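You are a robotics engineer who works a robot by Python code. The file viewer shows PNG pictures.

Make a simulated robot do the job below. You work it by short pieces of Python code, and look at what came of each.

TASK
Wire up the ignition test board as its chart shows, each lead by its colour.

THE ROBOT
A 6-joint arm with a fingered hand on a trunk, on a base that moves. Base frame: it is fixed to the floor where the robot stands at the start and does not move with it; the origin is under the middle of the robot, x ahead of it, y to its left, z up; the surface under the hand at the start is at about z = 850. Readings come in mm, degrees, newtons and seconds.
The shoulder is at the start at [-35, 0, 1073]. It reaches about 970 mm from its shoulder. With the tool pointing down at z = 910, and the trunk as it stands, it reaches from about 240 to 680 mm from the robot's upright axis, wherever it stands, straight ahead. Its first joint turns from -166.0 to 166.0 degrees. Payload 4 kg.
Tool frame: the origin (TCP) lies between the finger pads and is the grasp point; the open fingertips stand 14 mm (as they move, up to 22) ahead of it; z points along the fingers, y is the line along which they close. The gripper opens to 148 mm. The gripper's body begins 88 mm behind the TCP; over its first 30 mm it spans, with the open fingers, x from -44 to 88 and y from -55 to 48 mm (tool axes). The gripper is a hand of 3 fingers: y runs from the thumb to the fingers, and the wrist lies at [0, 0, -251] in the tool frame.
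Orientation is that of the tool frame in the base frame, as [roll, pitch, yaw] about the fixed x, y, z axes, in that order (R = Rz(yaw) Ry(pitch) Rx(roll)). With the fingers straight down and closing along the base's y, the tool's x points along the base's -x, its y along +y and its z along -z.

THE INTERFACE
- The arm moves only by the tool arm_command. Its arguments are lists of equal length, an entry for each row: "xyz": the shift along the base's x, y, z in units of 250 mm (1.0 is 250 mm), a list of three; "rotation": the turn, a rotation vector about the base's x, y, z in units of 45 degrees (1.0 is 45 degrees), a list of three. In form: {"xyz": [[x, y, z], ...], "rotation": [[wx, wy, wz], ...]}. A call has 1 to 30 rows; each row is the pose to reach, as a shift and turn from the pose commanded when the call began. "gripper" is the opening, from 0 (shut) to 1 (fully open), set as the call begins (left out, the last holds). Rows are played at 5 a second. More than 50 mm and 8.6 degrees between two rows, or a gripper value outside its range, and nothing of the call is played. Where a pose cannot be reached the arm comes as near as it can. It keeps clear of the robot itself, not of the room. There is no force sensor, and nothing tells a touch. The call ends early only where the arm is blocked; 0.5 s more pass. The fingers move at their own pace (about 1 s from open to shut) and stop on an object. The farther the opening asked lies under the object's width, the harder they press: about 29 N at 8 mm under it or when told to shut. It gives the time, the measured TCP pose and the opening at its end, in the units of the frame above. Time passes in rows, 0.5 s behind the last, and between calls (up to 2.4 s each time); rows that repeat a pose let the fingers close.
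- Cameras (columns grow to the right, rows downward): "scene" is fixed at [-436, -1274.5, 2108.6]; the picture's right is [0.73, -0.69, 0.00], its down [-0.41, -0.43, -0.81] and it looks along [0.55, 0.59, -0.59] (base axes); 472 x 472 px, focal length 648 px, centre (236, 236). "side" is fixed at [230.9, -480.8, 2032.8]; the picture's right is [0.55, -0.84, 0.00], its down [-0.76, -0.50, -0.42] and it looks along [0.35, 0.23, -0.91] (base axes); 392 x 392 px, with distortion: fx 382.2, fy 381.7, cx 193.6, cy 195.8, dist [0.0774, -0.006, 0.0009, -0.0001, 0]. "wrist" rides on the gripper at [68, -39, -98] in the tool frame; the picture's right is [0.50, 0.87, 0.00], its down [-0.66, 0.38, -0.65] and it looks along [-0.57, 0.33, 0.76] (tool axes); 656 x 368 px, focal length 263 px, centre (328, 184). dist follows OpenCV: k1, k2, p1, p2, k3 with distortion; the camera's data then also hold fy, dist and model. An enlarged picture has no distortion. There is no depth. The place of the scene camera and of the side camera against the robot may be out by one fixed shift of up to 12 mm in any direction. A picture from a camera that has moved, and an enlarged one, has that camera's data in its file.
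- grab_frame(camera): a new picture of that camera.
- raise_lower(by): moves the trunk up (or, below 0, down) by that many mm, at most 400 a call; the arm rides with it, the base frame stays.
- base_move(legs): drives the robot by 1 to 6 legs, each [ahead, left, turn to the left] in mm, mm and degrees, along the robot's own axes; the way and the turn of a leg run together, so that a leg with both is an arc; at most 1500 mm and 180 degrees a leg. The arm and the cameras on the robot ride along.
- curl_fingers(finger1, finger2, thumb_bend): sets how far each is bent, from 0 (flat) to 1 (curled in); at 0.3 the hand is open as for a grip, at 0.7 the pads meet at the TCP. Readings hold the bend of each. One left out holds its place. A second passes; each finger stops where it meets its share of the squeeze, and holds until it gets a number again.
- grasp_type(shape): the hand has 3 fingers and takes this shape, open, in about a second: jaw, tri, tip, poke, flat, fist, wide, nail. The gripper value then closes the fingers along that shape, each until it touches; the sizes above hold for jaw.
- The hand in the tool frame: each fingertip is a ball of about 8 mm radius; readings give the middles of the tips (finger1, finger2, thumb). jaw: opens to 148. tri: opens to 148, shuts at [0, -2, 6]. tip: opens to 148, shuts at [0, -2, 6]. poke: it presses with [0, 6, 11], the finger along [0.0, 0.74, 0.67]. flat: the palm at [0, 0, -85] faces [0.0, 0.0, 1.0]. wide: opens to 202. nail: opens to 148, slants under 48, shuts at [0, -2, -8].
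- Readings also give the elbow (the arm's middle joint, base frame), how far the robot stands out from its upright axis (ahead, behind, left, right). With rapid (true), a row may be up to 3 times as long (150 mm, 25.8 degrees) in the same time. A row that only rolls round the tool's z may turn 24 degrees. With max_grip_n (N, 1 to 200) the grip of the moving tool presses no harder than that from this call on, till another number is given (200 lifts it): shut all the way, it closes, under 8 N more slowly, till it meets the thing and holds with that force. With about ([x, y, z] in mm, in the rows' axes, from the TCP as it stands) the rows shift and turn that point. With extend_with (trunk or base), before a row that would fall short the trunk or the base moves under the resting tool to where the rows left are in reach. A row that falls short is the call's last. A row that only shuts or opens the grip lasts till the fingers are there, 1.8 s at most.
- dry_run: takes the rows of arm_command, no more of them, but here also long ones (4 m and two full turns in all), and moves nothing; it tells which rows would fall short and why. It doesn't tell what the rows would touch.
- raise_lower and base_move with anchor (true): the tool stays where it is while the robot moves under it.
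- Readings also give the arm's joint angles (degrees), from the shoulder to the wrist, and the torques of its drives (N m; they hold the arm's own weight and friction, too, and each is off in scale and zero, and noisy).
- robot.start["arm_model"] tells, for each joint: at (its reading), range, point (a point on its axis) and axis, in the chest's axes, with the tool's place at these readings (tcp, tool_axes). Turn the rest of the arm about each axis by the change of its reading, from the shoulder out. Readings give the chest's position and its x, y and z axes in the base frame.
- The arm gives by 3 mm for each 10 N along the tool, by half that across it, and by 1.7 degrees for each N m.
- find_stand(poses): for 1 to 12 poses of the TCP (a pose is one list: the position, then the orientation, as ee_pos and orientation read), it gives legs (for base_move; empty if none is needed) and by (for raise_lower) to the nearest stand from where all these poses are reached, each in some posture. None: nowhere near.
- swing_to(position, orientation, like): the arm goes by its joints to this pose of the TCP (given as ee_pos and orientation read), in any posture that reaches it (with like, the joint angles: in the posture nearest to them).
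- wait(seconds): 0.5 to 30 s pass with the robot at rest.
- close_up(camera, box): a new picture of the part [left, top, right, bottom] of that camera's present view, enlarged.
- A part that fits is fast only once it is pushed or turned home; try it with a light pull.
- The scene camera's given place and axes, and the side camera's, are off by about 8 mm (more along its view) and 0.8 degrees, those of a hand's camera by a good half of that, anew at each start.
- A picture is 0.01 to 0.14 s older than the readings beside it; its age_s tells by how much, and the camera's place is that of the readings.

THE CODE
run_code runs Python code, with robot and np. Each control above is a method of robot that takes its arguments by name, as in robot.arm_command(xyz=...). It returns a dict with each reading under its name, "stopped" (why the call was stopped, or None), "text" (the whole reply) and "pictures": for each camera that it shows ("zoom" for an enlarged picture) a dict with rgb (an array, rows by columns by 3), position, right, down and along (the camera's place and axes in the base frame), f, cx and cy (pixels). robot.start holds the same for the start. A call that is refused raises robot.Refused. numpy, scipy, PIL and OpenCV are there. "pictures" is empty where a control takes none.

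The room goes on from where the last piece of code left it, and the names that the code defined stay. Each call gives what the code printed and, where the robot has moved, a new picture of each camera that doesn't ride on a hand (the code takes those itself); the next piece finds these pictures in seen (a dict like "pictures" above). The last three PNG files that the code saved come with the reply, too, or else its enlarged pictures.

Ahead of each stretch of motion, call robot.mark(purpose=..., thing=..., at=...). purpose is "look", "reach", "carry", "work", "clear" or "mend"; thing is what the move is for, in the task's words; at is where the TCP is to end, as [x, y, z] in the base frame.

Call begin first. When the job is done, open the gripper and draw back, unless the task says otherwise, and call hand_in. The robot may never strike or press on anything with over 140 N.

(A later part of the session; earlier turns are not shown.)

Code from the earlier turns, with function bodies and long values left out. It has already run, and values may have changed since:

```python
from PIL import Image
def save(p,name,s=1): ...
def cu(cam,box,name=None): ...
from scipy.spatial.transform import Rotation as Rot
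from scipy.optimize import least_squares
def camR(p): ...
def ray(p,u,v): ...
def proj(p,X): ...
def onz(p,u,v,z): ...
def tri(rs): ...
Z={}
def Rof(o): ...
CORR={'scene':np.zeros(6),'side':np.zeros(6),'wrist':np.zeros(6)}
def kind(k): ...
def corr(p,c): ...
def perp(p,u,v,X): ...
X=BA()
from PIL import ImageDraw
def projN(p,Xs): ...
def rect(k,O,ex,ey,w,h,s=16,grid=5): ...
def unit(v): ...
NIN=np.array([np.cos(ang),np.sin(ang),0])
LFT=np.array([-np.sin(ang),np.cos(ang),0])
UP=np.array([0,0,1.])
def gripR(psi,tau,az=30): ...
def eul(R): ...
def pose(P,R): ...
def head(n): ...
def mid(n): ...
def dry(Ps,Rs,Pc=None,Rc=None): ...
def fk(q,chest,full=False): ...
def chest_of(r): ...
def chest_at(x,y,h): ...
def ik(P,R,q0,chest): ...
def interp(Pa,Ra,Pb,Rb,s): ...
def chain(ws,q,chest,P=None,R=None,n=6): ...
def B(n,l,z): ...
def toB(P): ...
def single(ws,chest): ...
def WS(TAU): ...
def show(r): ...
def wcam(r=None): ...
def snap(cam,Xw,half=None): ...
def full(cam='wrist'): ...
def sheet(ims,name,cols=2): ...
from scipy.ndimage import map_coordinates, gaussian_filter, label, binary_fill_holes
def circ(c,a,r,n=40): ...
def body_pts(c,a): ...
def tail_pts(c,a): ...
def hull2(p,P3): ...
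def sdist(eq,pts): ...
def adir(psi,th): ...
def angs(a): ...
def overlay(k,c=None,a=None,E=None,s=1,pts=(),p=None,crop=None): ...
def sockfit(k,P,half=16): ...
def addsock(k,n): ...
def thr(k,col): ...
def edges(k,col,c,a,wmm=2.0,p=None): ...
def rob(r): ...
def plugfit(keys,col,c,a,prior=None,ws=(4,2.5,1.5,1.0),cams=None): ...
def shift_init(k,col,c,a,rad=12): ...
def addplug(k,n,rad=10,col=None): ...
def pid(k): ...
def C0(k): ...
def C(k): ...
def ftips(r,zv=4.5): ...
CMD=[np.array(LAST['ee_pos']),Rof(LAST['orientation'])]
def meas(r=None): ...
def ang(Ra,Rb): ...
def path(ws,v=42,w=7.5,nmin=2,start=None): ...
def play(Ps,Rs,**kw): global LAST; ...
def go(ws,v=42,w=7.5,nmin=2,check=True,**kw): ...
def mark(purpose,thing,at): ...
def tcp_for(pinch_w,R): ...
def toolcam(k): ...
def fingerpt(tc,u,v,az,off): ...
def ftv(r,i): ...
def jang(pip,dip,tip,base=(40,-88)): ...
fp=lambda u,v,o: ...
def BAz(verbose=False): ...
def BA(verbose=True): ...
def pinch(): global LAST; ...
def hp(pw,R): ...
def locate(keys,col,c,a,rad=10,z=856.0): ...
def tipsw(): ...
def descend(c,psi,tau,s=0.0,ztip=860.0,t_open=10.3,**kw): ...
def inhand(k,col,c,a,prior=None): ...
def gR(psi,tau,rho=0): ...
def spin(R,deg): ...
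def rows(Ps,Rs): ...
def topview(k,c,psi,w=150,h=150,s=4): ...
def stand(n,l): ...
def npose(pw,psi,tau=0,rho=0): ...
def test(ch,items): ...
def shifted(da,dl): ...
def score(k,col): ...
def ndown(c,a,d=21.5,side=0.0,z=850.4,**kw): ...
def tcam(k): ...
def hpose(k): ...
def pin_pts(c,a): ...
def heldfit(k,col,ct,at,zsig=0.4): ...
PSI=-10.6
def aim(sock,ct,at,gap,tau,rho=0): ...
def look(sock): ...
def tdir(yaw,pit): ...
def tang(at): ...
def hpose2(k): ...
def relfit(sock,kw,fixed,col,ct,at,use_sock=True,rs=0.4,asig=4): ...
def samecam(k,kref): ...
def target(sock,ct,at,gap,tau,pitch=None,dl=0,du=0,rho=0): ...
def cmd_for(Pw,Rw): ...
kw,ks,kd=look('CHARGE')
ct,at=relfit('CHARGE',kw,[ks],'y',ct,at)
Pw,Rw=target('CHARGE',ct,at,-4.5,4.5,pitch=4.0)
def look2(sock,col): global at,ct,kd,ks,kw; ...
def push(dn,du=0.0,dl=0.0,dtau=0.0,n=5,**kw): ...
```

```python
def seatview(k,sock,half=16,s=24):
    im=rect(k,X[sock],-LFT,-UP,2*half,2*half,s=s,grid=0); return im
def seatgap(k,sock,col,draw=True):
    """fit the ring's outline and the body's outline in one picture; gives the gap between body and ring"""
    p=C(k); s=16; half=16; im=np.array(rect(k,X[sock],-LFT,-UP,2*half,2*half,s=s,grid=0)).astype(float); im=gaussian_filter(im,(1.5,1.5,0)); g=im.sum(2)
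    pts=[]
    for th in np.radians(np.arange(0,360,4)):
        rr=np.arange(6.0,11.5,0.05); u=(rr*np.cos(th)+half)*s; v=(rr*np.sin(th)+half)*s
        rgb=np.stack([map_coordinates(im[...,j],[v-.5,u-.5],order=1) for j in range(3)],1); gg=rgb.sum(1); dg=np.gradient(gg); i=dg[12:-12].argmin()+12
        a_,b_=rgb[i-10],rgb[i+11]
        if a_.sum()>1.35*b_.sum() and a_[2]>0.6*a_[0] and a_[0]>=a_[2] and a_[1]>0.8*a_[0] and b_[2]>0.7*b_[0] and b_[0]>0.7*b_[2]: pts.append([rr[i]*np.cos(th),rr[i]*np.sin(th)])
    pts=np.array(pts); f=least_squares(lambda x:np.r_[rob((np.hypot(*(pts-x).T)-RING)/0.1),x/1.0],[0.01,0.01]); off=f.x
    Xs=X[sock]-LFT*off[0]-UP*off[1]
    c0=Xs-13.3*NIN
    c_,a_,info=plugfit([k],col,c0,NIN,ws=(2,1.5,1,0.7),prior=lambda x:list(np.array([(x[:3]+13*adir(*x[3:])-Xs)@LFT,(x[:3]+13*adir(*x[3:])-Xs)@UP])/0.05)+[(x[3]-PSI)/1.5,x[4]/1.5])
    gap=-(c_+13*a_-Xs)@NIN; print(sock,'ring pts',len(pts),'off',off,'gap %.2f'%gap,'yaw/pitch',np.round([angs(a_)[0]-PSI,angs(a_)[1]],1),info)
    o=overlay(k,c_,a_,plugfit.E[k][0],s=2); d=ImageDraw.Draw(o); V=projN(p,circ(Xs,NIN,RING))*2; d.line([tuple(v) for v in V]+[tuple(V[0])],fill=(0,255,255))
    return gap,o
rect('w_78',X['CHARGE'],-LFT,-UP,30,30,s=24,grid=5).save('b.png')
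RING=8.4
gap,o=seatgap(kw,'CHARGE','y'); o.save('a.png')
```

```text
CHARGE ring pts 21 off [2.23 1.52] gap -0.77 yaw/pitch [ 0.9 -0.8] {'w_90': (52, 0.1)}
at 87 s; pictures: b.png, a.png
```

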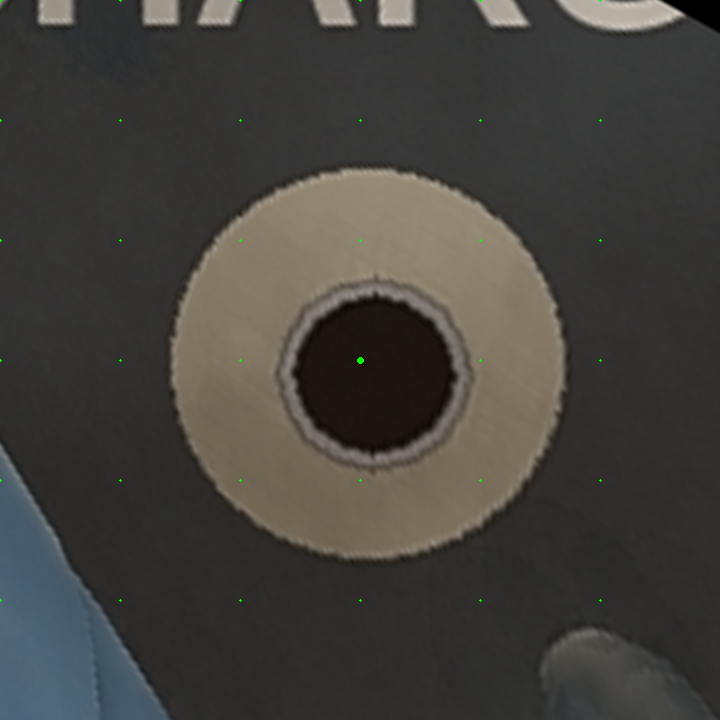

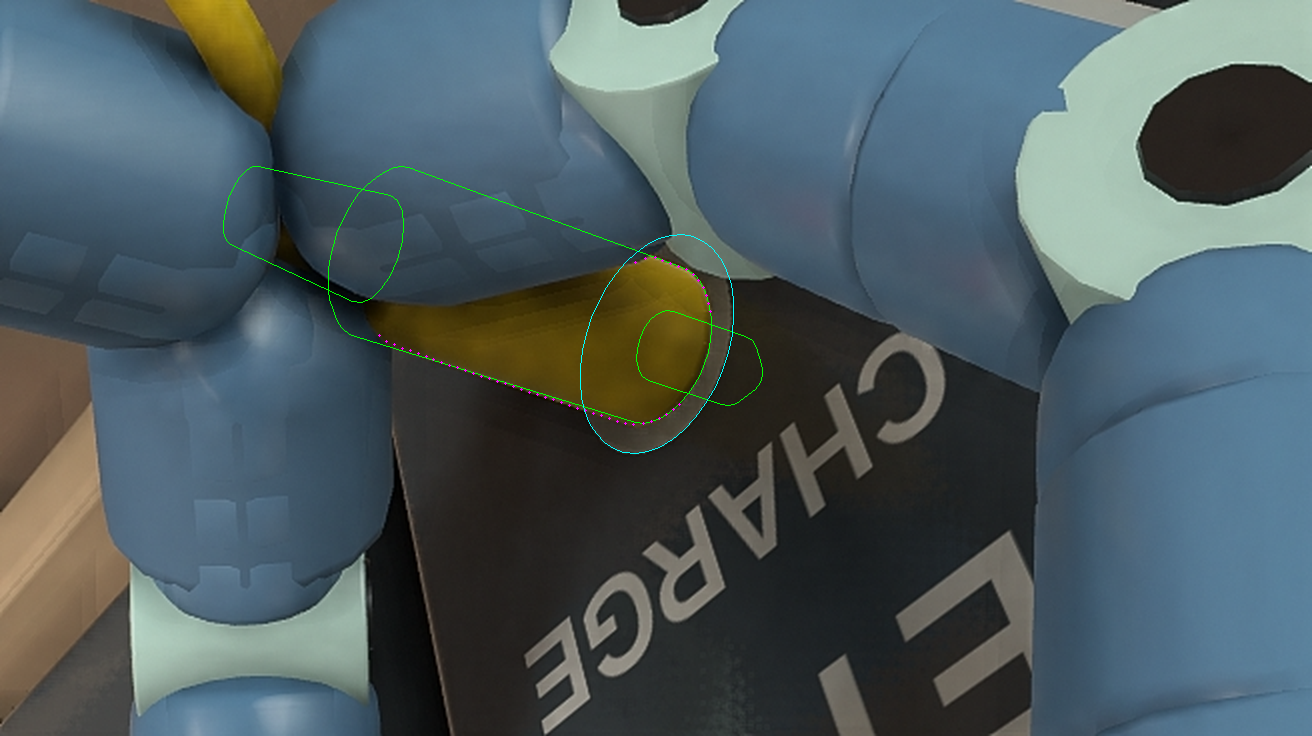

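```python
RING=8.15
gap,o=seatgap(kw,'CHARGE','y')
r=push(-6.0,n=4)
kw,ks,kd=look('CHARGE'); gap,o=seatgap(kw,'CHARGE','y'); o.save('a.png'); overlay(ks,s=2).save('b.png')
```

```text
CHARGE ring pts 21 off [2.38 1.29] gap -0.66 yaw/pitch [ 0.2 -0.3] {'w_90': (51, 0.07)}
rows 4 err [ 1.28 -0.68  1.17] [-0.31  0.28  0.2 ]
{'stopped': None, 'time': 87.7, 'ee_pos': [617.1, -339.6, 887.9], 'orientation': [170.1, 0.4, 83.1], 'finger_gap': 5.5, 'bend': [0.74, 0.75, 0.62], 'fingertips': [[9.3, 2.7, -9.3], [-8.0, 1.1, -10.4], [0.1, -8.1, -11.4]], 'joint angles': [31.8, 51.7, 0.0, 55.1, 12.2, 57.4, -40.2], 'joint torques': [1.71, -27.1, -0.41, -8.4, 0.24, -0.41, 0.06]}
CHARGE ring pts 27 off [1.52 1.46] gap -0.61 yaw/pitch [ 1.2 -1.2] {'w_93': (50, 0.1)}
at 88 s; pictures: scene, side, a.png, b.png
```

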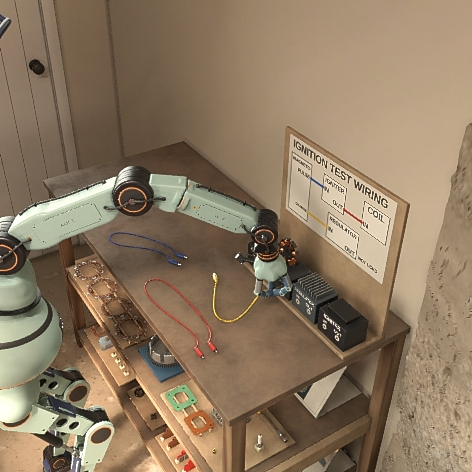

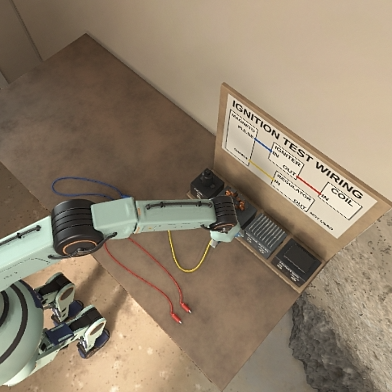

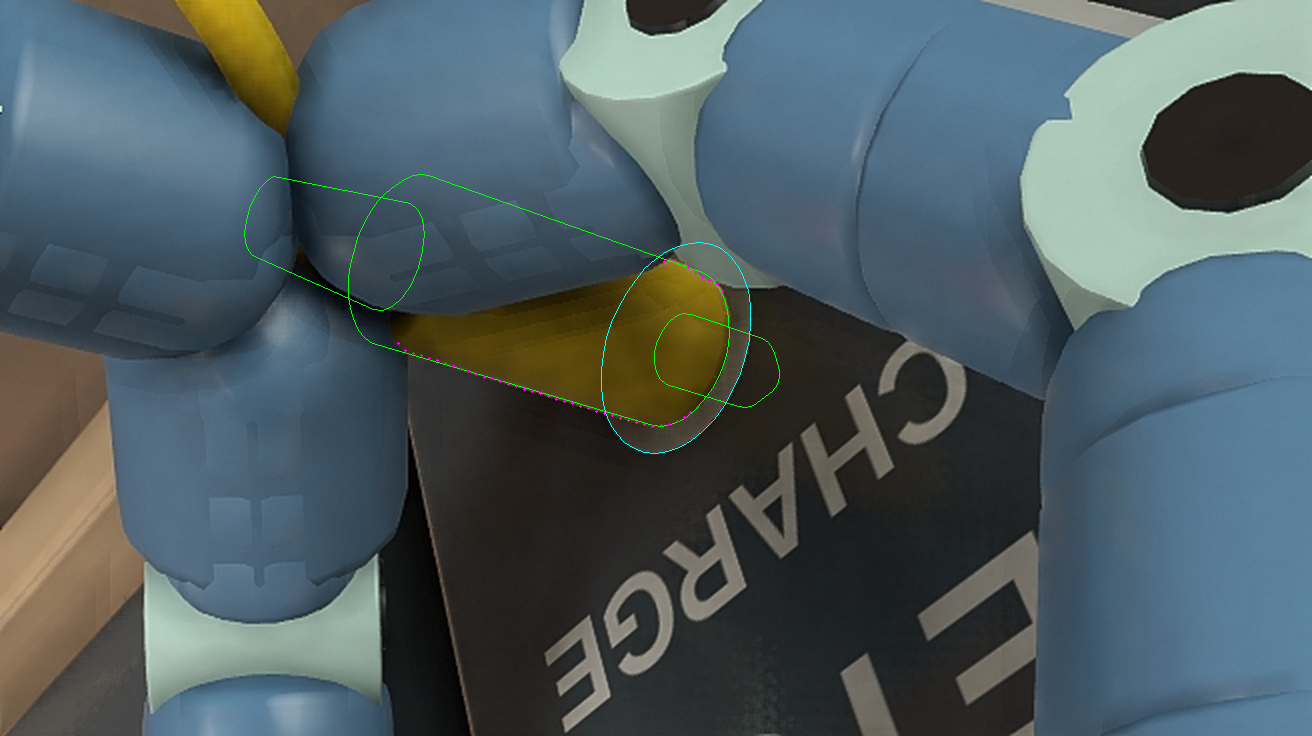

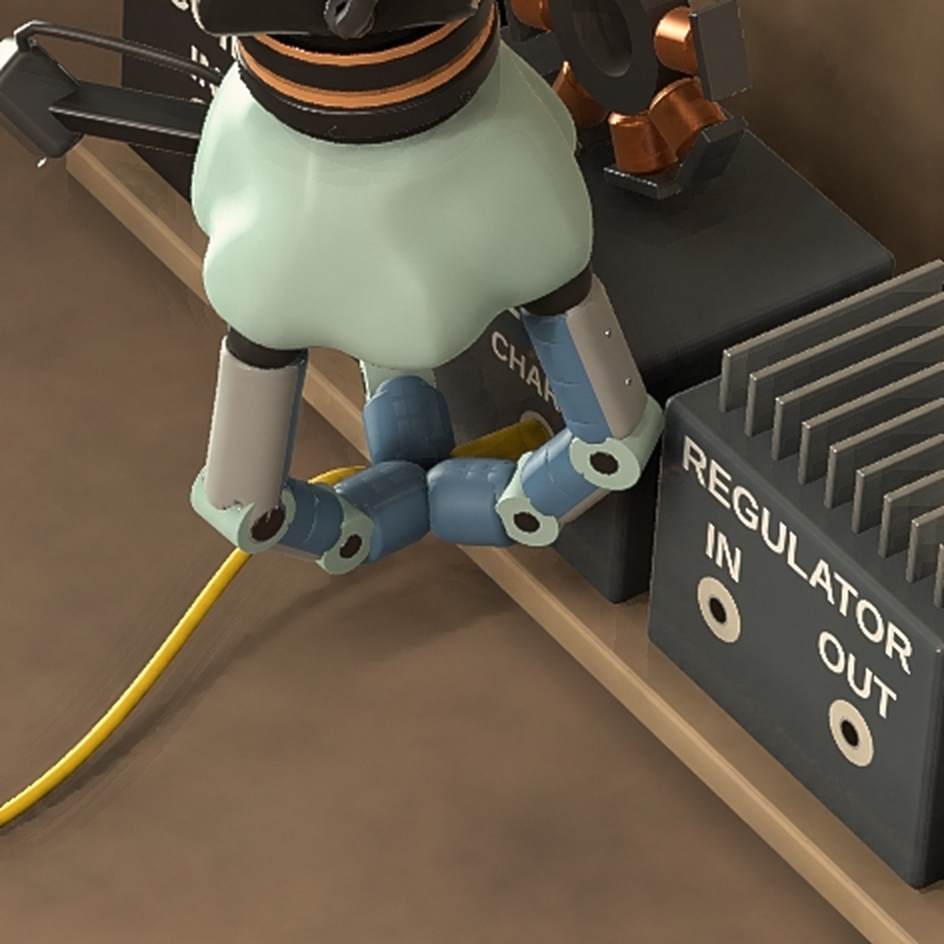

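```python
def release(end,mid=None,g=0.17):
    p0,R0_=CMD[0].copy(),CMD[1]
    Ps=[p0-1.5*NIN,p0-3.5*NIN,p0-5.5*NIN+UP*1]; Rs=[R0_]*3
    ws=[(p0-12*NIN+28*UP,R0_)]+([mid] if mid else [])+[end]
    P2,R2=path(ws,v=40,start=(Ps[-1],R0_)); Ps+=P2; Rs+=R2
    d=robot.dry_run(**rows(Ps[:30],Rs[:30]))['text']
    if 'every row' not in d: print(d); return
    return play(Ps,Rs,gripper=g)
sc0=corr(robot.start['pictures']['scene'],CORR['scene']); g0=onz(sc0,215.5,278,856); print(toB(g0))
ksc=snap('scene',g0); save(Z[ksc],'a.png',2)
c,a=locate([ksc],'y',g0,adir(65,0),rad=20)
overlay(ksc,c,a,plugfit.E[ksc][0],s=2).save('a.png'); print(toB(c))
topview(ksc,c,angs(a)[0]).save('b.png')
```

```text
[-119.25  116.37  856.  ]
plug [ 562.81 -145.55  856.  ] [67.1 -0. ] {'sc_96': (52, 0.22)}
[-120.06  119.05  856.  ]
at 88 s; pictures: a.png, b.png
```

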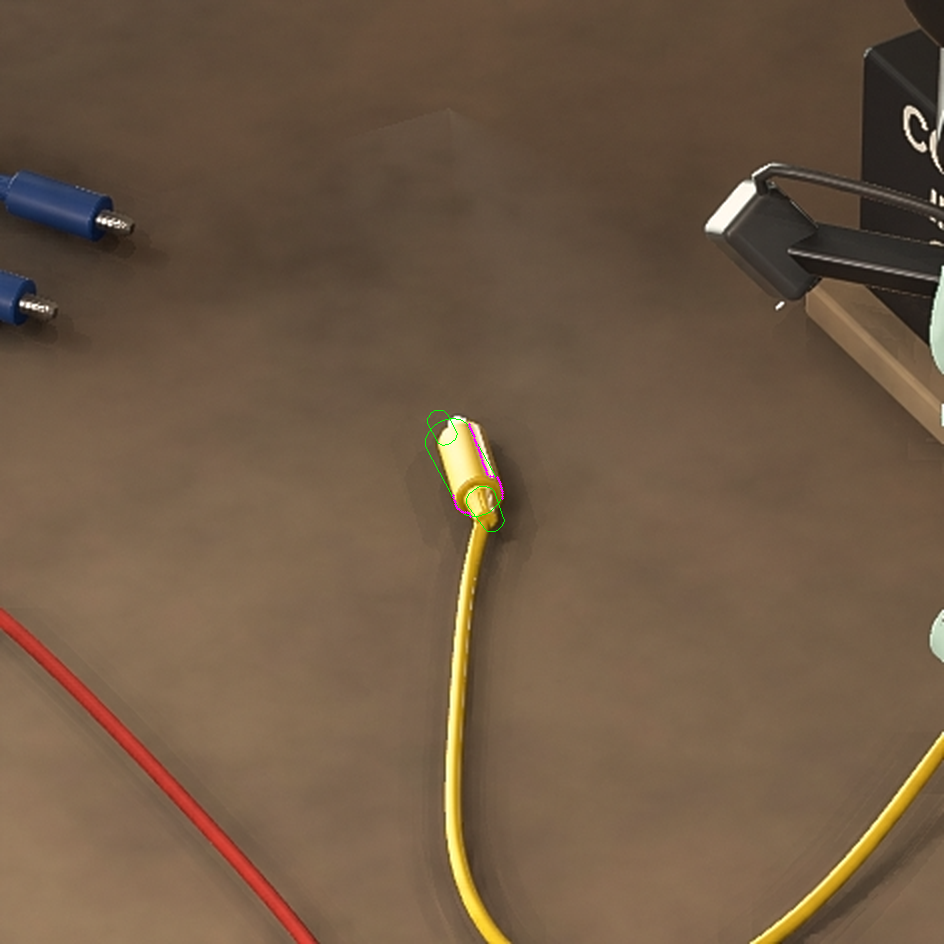

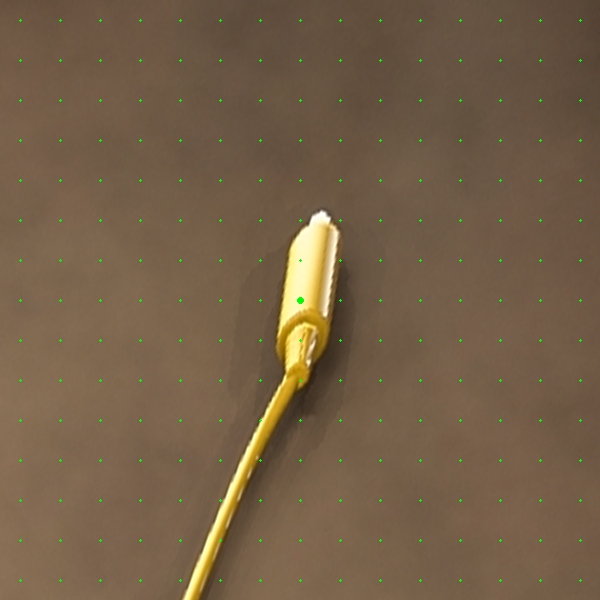

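```python
c=np.array([563.3,-146.5,856]); a=adir(60,0)
def prepose(c,a,up=45,right=24,back=5):
    psi=angs(a)[0]; lf=np.cross(UP,adir(psi,0)); Pg,Rg=npose(c-8.5*adir(psi,0),psi); Pg[2]=851
    return Pg+up*UP-right*lf-back*adir(psi,0),Rg
Pp,Rp=prepose(c,a)
mark('clear','yellow plug in magneto CHARGE',Pp)
r=release((Pp,Rp),mid=(B(-85,10,935),gR(20,3)))
kw=snap('wrist',c,70); ks=snap('scene',X['CHARGE']-20*NIN); kd=snap('side',X['CHARGE']-20*NIN)
c,a=locate([kw],'y',c,a,rad=8)
sheet([overlay(kw,c,a,plugfit.E[kw][0]),full()],'a.png'); sheet([overlay(ks,X['CHARGE']-12.5*NIN,NIN,s=2),overlay(kd,X['CHARGE']-12.5*NIN,NIN,s=2)],'b.png')
```

```text
rows 19 err [-1.08 -1.21  1.  ] [ 0.09 -0.05  0.3 ]
{'stopped': None, 'time': 92.0, 'ee_pos': [572.5, -177.9, 897.0], 'orientation': [179.9, 0.0, 150.3], 'finger_gap': 25.9, 'bend': [0.69, 0.68, 0.57], 'fingertips': [[18.1, 11.0, -9.0], [-18.5, 11.1, -7.6], [0.0, -19.1, -8.7]], 'joint angles': [20.1, 35.1, 0.0, 84.3, 4.2, 52.0, -92.8], 'joint torques': [1.01, -21.02, -0.33, -6.87, 0.07, 0.15, 0.05]}
plug [ 562.5  -149.25  856.2 ] [59.4  0. ] {'w_97': (88, 0.11)}
at 92 s; pictures: scene, side, a.png, b.png
```

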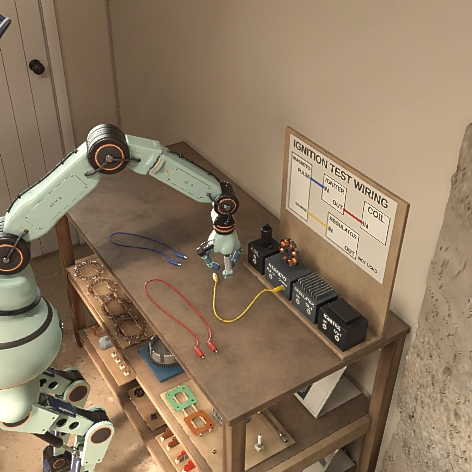

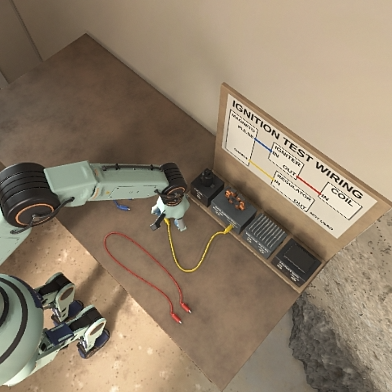

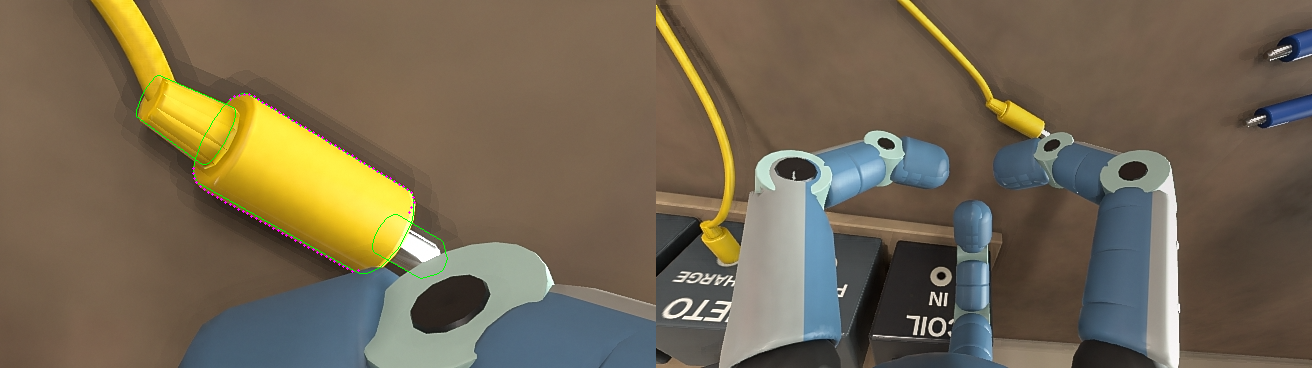

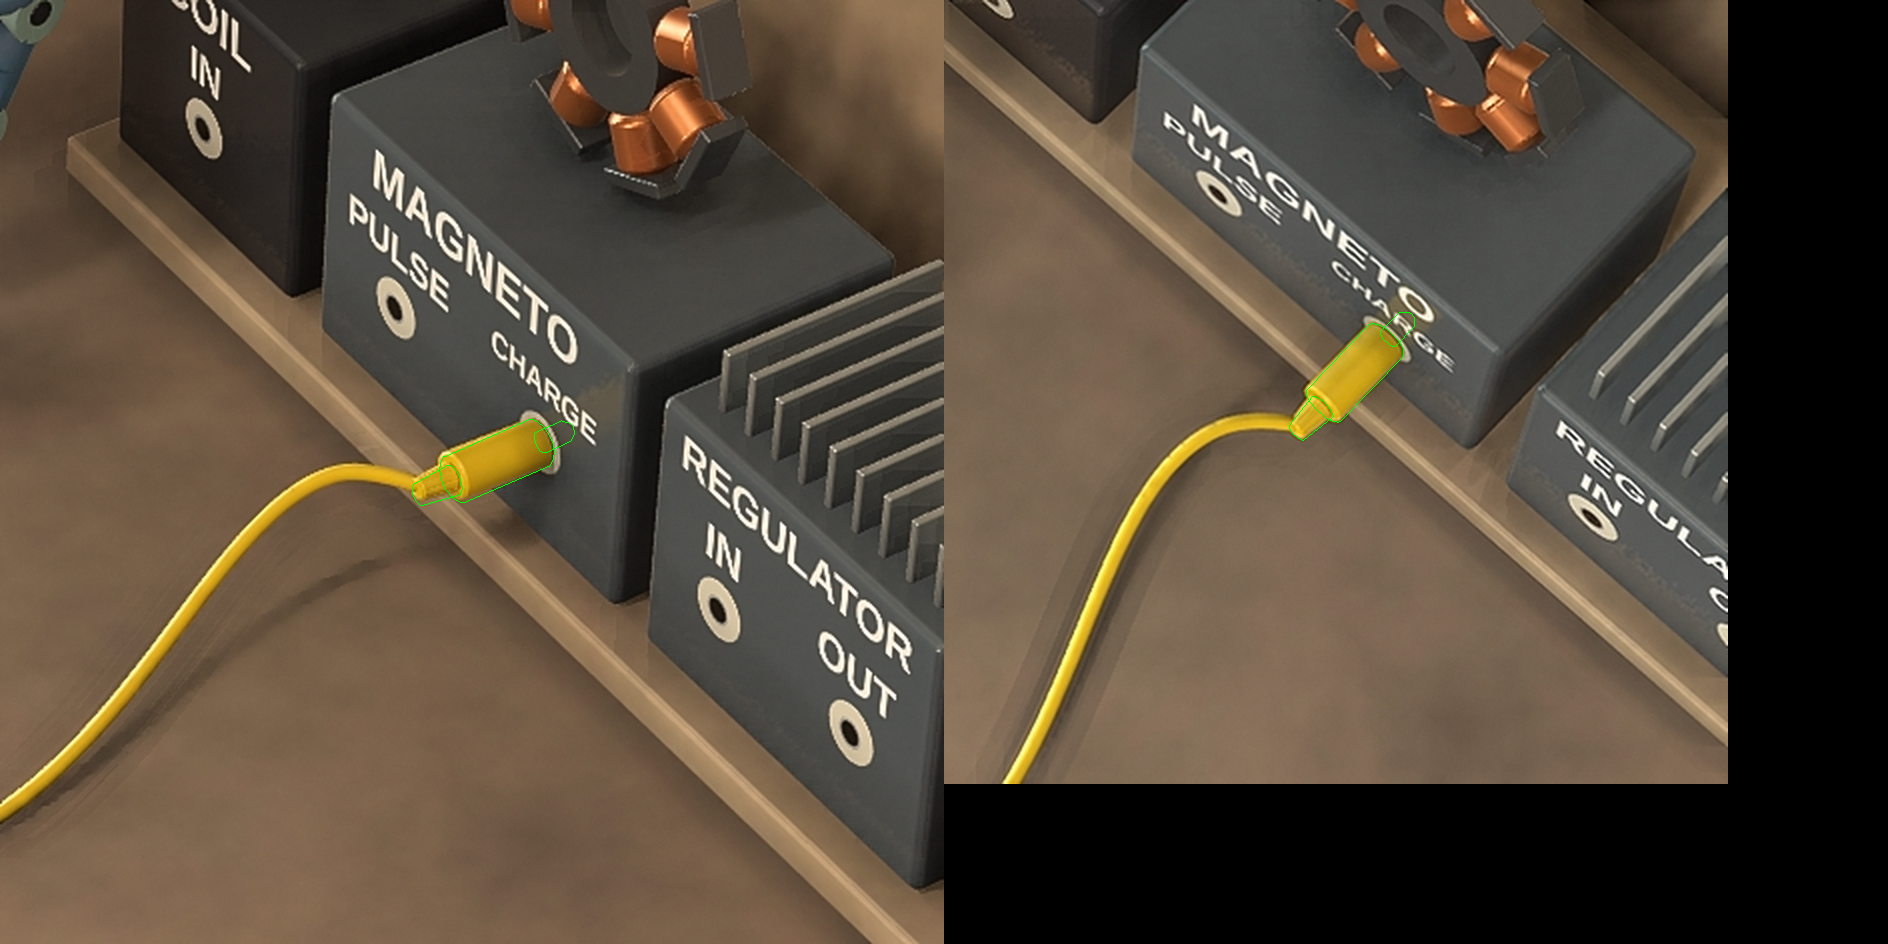

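```python
def ngrasp(kw,c,a,col,d=21.5,side=-1.5,dyaw=0.0,z=851.0,close=True):
    psi=angs(a)[0]; lf=np.cross(UP,adir(psi,0)); Pg,Rg=npose(c-(d-13)*adir(psi,0)+side*lf,psi+dyaw); Pg[2]=z
    Ph,Rh=hpose(kw); dP=(Ph-CMD[0])*[1,1,0]; Rc=Rot.from_euler('z',-np.degrees(Rot.from_matrix(Rh@CMD[1].T).as_rotvec()[2]),degrees=True).as_matrix()@Rg
    r=go([(Pg-dP+[0,0,22],Rc),(Pg-dP,Rc)],v=13,nmin=6)
    P,R=meas(); k4=snap('wrist',P+R@[0,5,-5],130); c2,a2=locate([k4],col,c,a,rad=3); Ph,Rh=hpose(k4); print('before closing, in tool',Rh.T@(c2-Ph),np.round(tang(Rh.T@a2),1),'z',Ph[2].round(1),P[2])
    return k4,Rh.T@(c2-Ph),Rh.T@a2
def nclose(k4,col,ct,at):
    r=play([CMD[0].copy()],[CMD[1]],gripper=0.0,max_grip_n=5)
    P,R=meas(); k5=snap('wrist',P+R@[0,5,-5],130); ct,at=heldfit(k5,col,[-0.5,ct[1]+1,-3.6],tdir(0,0))
    sheet([k4,overlay(k5,ct,at,plugfit.E[k5][0],p=tcam(k5))],'a.png'); return ct,at
topview(kw,c,angs(a)[0],80,100,6).save('b.png')
mark('reach','second yellow plug',npose(c-8.5*a,angs(a)[0])[0])
k4,ct,at=ngrasp(kw,c,a,'y',side=-2.0,dyaw=3)
overlay(k4,s=2).save('a.png')
```

```text
rows 6 err [-0.16  0.01  2.6 ] [ 0.09 -0.05  0.01]
{'stopped': None, 'time': 93.7, 'ee_pos': [557.9, -164.2, 853.6], 'orientation': [179.9, 0.0, 152.3], 'finger_gap': 25.9, 'bend': [0.69, 0.68, 0.57], 'fingertips': [[18.1, 11.0, -9.0], [-18.5, 11.1, -7.6], [0.0, -19.1, -8.7]], 'joint angles': [19.5, 36.7, 0.0, 90.1, 4.6, 44.6, -94.8], 'joint torques': [0.39, -21.12, -0.46, -6.38, -0.02, 0.19, 0.04]}
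plug [ 562.69 -150.37  856.02] [61.9 -0.1] {'w_101': (65, 0.04)}
before closing, in tool [ 2.21 15.15 -4.44] [-0.2 -0.3] z 851.5 853.6
at 94 s; pictures: scene, side, b.png, a.png
```

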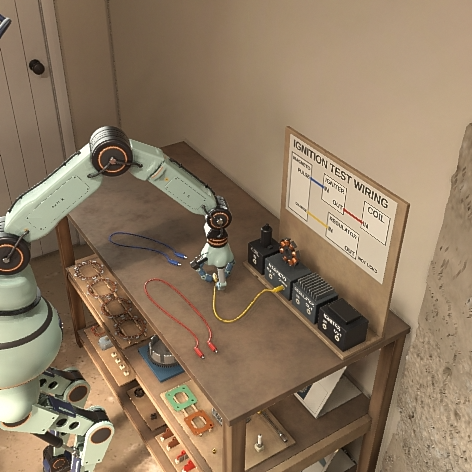

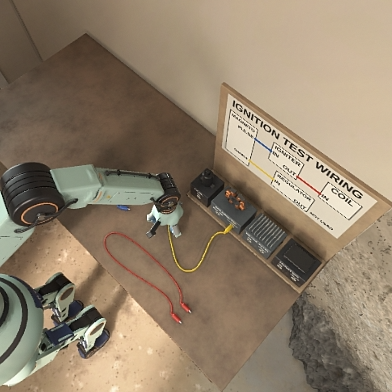

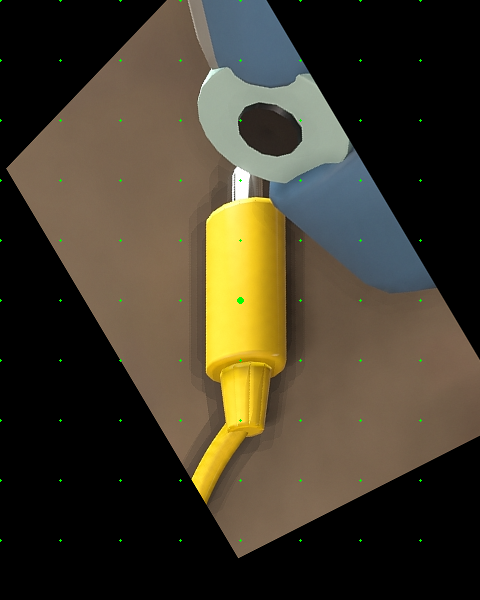

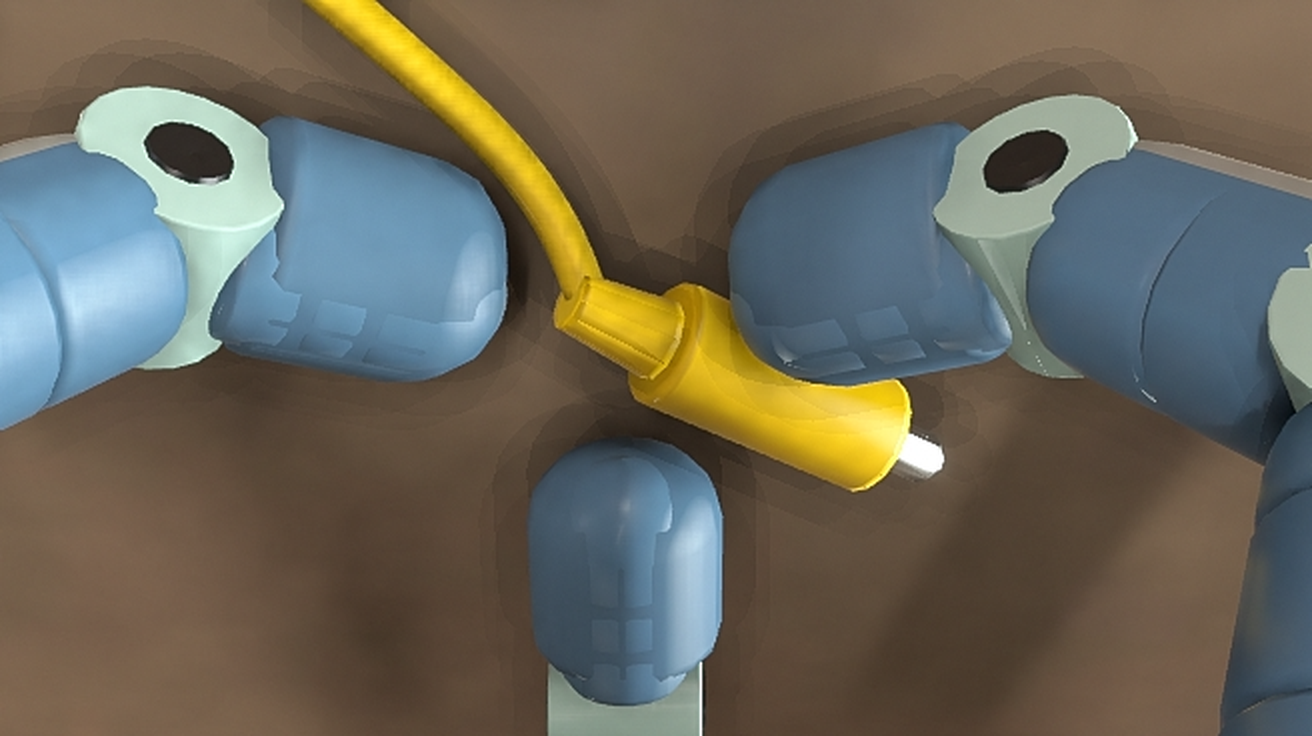

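```python
ct,at=nclose(k4,'y',ct,at)
mark('carry','second yellow plug to regulator IN',X['regIN']-55*NIN)
def nlift(col,ct,at):
    r=play([CMD[0]+[0,0,z] for z in (8,16,24)],[CMD[1]]*3)
    P,R=meas(); kw=snap('wrist',P+R@[0,20,-4],100); ks=snap('scene',P+R@[0,20,-4])
    ct,at=relfit(None,kw,[ks],col,ct,at,rs=0.7); return ct,at
ct,at=nlift('y',ct,at)
```

```text
rows 1 err [0.14 0.31 2.9 ] [ 0.09 -0.05  0.01]
{'stopped': None, 'time': 94.6, 'ee_pos': [558.2, -163.9, 853.9], 'orientation': [179.9, 0.0, 152.3], 'finger_gap': 9.0, 'bend': [0.72, 0.72, 0.62], 'fingertips': [[12.9, 6.9, -8.1], [-11.9, 5.8, -7.8], [0.0, -11.7, -8.2]], 'joint angles': [19.4, 36.7, 0.0, 90.1, 4.6, 44.6, -94.8], 'joint torques': [0.97, -21.25, -0.35, -5.95, 0.05, 0.14, -0.02]}
in hand [-1.37 18.   -3.72] [ 0.04  0.99 -0.13] yaw/pitch [2.3 7.6] tip [-0.49 39.79 -6.65] {'w_102': (41, 0.04)} [0.34 0.37 0.39 3.62 4.7 ]
rows 3 err [ 0.84 -0.89  1.9 ] [ 0.09 -0.05  0.01]
{'stopped': None, 'time': 95.9, 'ee_pos': [558.9, -165.1, 876.9], 'orientation': [179.9, 0.0, 152.3], 'finger_gap': 6.5, 'bend': [0.74, 0.74, 0.63], 'fingertips': [[9.6, 5.0, -9.3], [-8.9, 4.5, -8.7], [0.4, -8.7, -10.2]], 'joint angles': [19.7, 34.4, 0.0, 89.7, 4.4, 47.4, -94.7], 'joint torques': [1.18, -20.54, -0.35, -6.5, 0.09, 0.13, -0.04]}
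in hand [-0.28 18.27 -3.86] yaw/pitch [8.31 5.7 ] +- [1.44 1.82] delta [-0.02 -0.03 -0.04] edges {'w_103': 37, 'sc_104': 1} socket seen False None
at 97 s; pictures: scene, side, a.png
```

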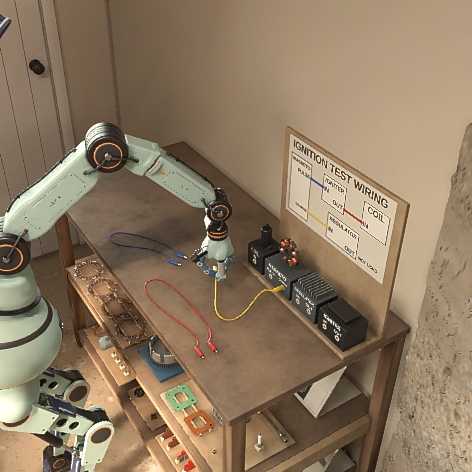

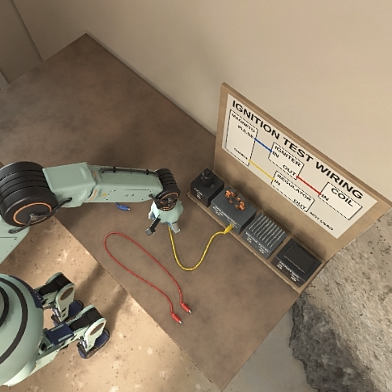

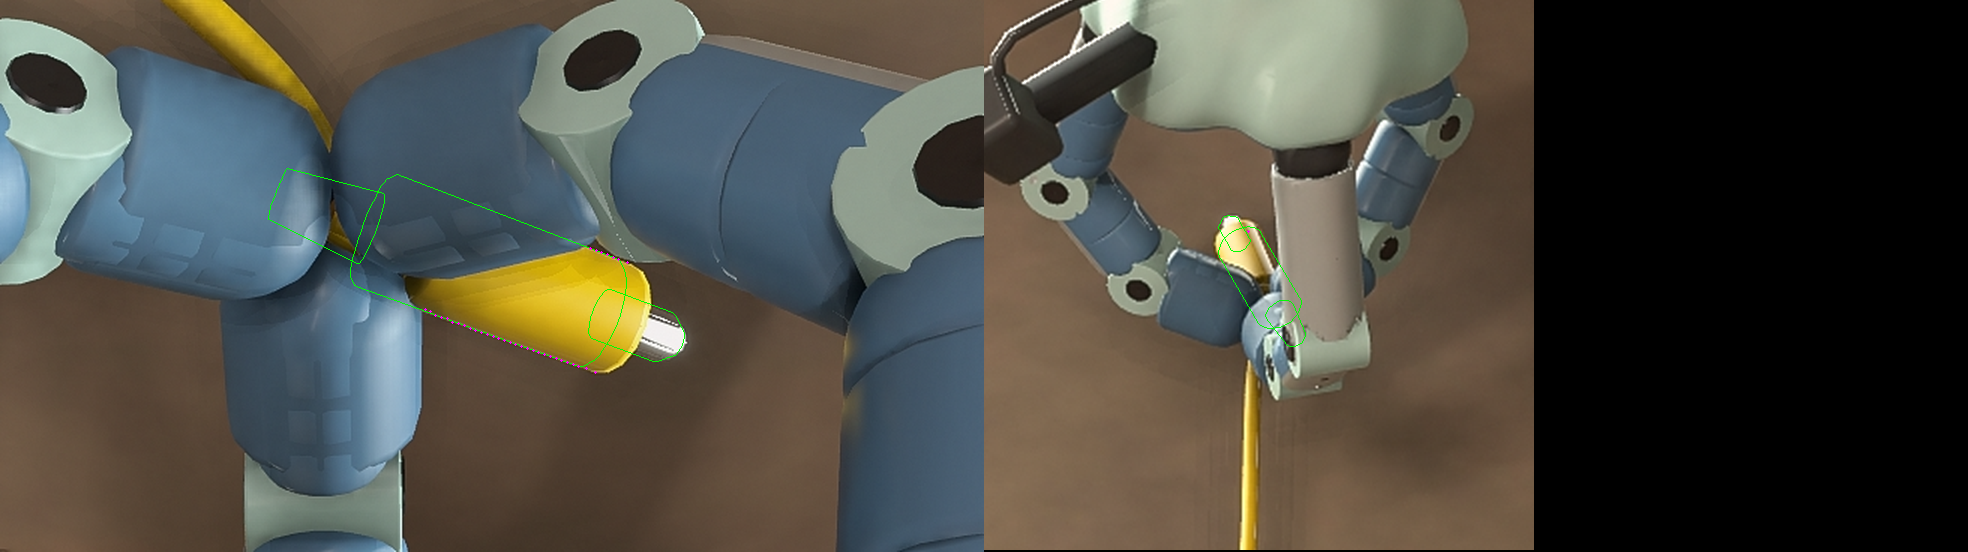

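```python
P,R=meas(); kw=snap('wrist',P+R@[0,20,-4],80); kd=snap('side',P+R@[0,20,-4]); ks=snap('scene',P+R@[0,20,-4])
ct,at=heldfit(kw,'y',[-0.3,22,-3.2],tdir(2,0),zsig=0.5)
overlay(kw,ct,at,plugfit.E[kw][0],p=tcam(kw),s=2).save('a.png'); Ph,Rh=hpose2(kw)
sheet([overlay(ks,Ph+Rh@ct,Rh@at,s=2),overlay(kd,Ph+Rh@ct,Rh@at,s=2)],'b.png')
```

```text
in hand [-0.5  21.46 -3.38] [ 0.14  0.99 -0.09] yaw/pitch [7.9 5.2] tip [ 2.52 43.16 -5.36] {'w_105': (49, 0.05)} [0.4  0.38 0.48 4.01 4.77]
at 100 s; pictures: a.png, b.png
```

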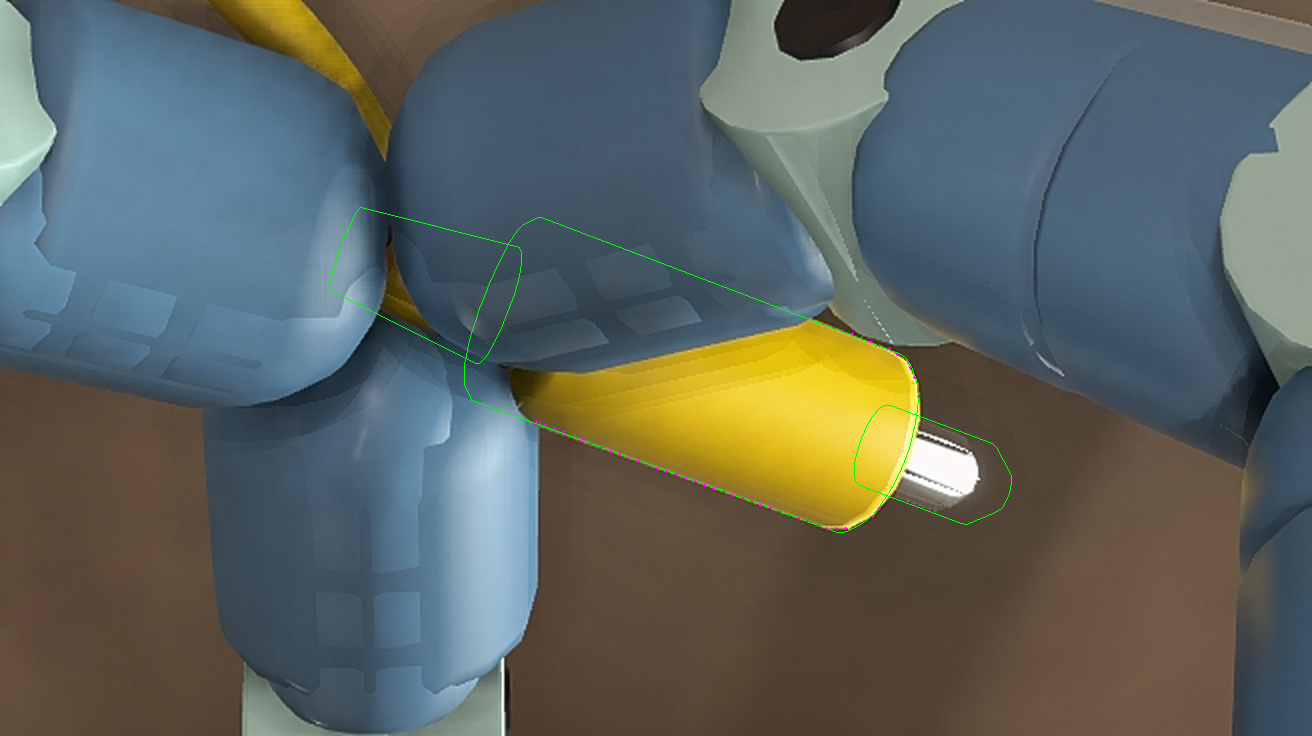

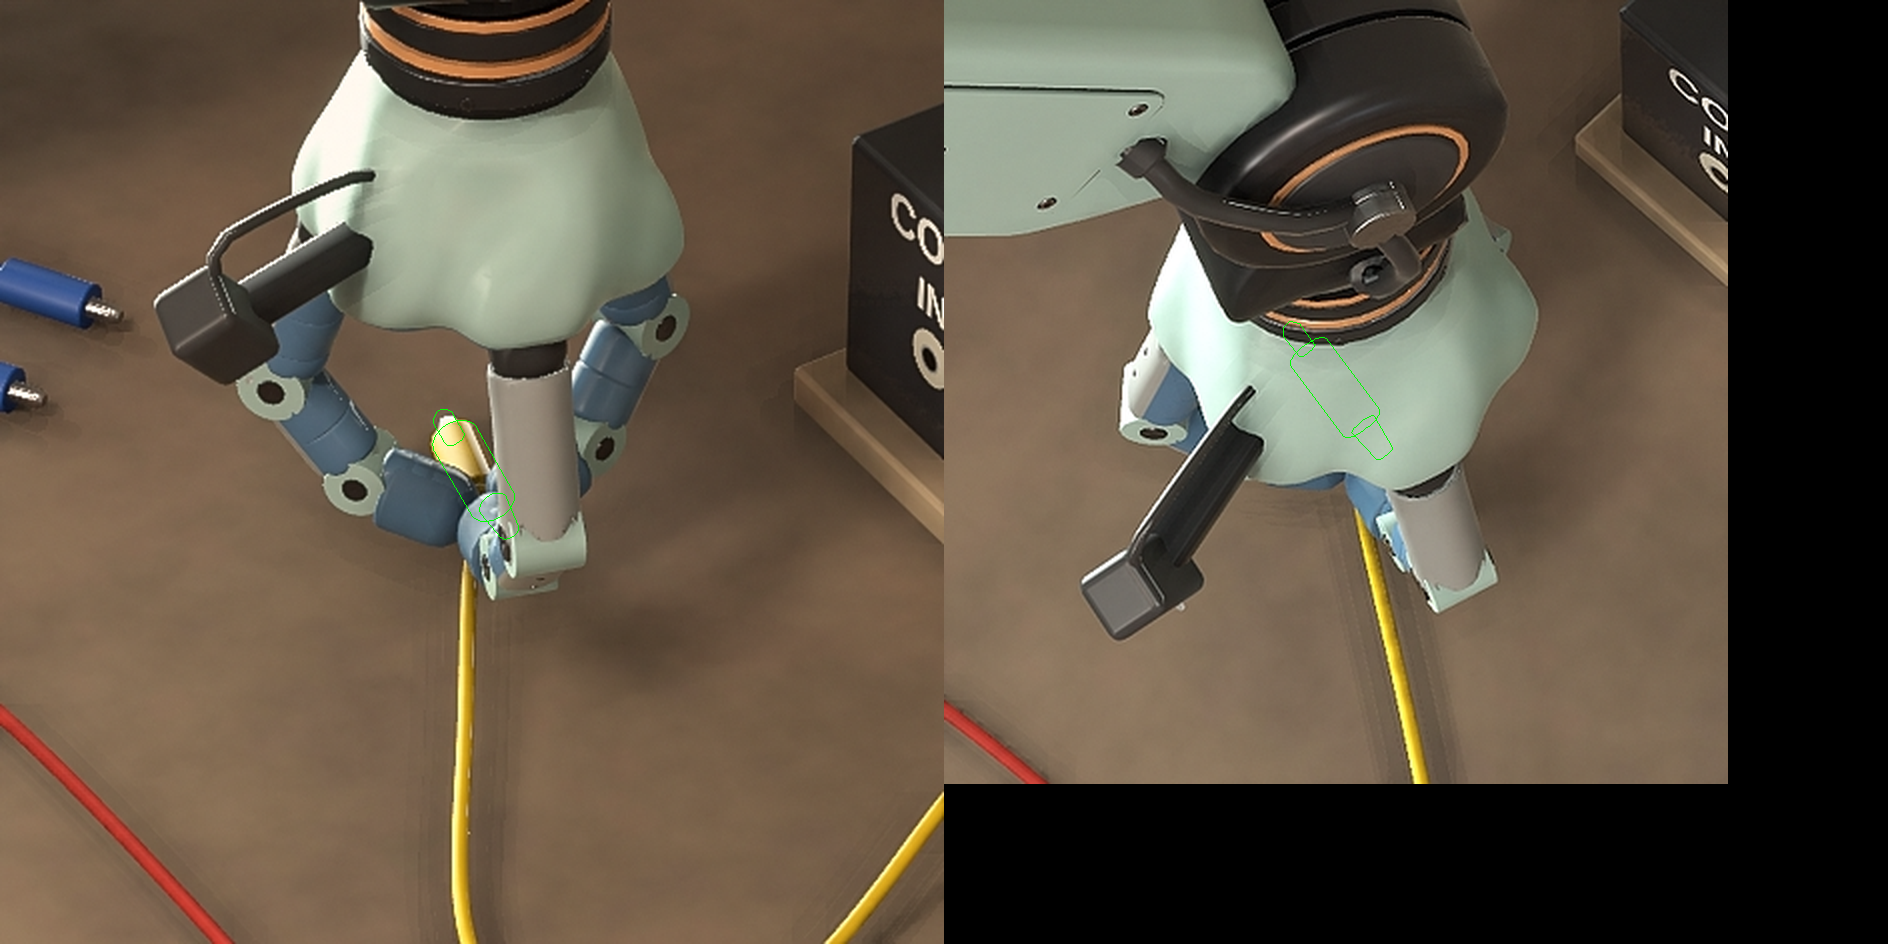

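```python
A1=samecam('w_103',kw).astype(float); A2=Z[kw]['rgb'].astype(float)
sheet([Image.fromarray(((A1+A2)/2).astype(np.uint8)),Image.fromarray(np.clip(np.abs(A1-A2)*4,0,255).astype(np.uint8)),Image.fromarray(samecam('w_102',kw)),Image.fromarray(samecam('w_74',kw))],'a.png')
```

```text
at 100 s; pictures: a.png
```

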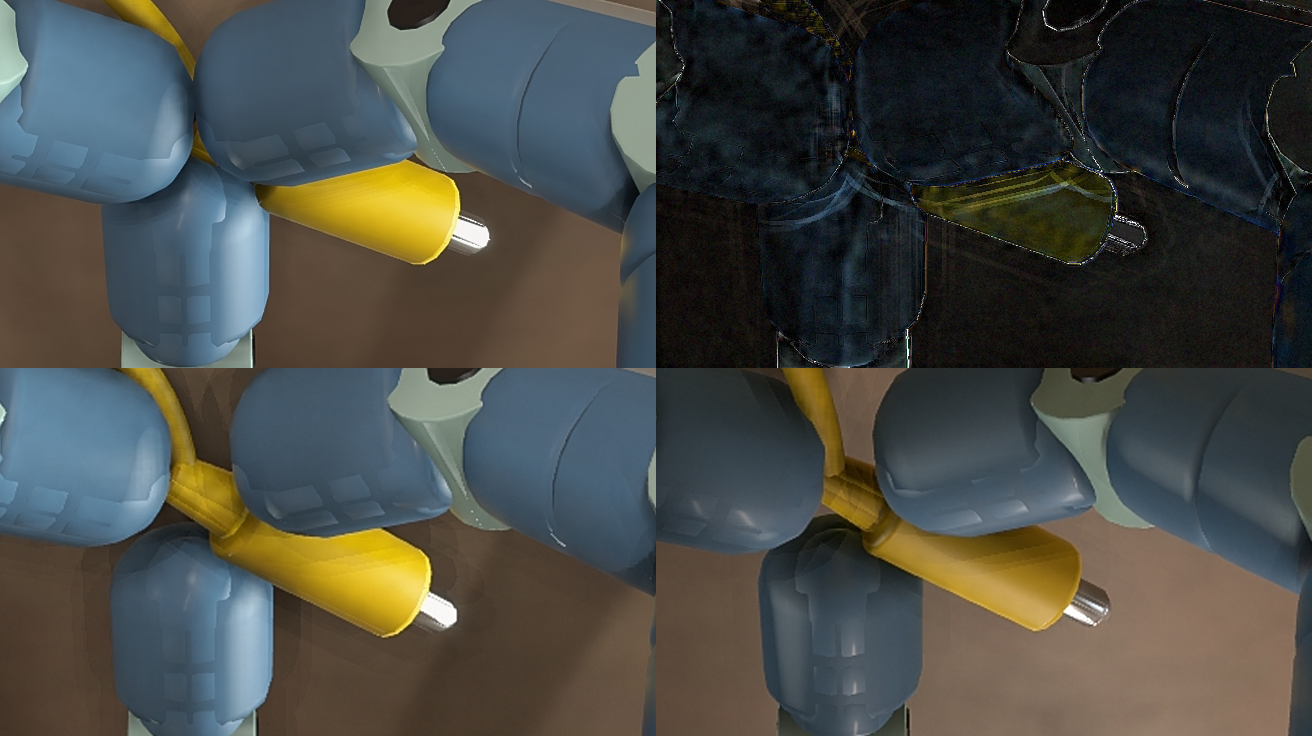

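```python
ct,at=np.array([-0.5,23.0,-3.2]),tdir(3,-1)
r=go([(B(-115,110,945),gR(25,0)),(B(-105,115,960),gR(-10,0))],v=30)
r=robot.base_move(legs=[[-9,-272,0]]); LAST=r; print(r['stopped'],r['robot x, y, heading'],r['ee_pos'],r['fingertips']); CMD[:]=meas(); print(toB(CMD[0]))
P,R=meas(); kw=snap('wrist',P+R@[0,25,-4],100); ks=snap('scene',P+R@[0,20,-4])
ct,at=relfit(None,kw,[ks],'y',ct,at,rs=1.5,asig=8)
```

```text
rows 12 err [ 0.53 -1.6   0.8 ] [-0.08  0.12 -0.1 ]
{'stopped': None, 'time': 104.4, 'ee_pos': [577.4, -153.9, 960.8], 'orientation': [-179.9, 0.1, 79.9], 'finger_gap': 6.3, 'bend': [0.74, 0.74, 0.63], 'fingertips': [[9.9, 4.5, -9.0], [-8.9, 4.5, -8.7], [0.3, -8.1, -10.8]], 'joint angles': [18.0, 29.0, 0.0, 83.6, 3.1, 58.7, -19.5], 'joint torques': [1.2, -20.21, -0.38, -6.96, 0.12, 0.09, -0.04]}
None [43.9, -163.8, -9.7] [524.3, -416.6, 960.3] [[9.2, 4.0, -8.9], [-8.9, 4.5, -8.7], [0.3, -8.1, -10.8]]
[-108.05 -154.46  960.3 ]
in hand [ 0.17 21.68 -4.41] yaw/pitch [-0.32 -3.8 ] +- [0.52 0.61] delta [0.38 0.33 0.58] edges {'w_108': 57, 'sc_109': 38} socket seen False None
at 115 s; pictures: scene, side, a.png
```

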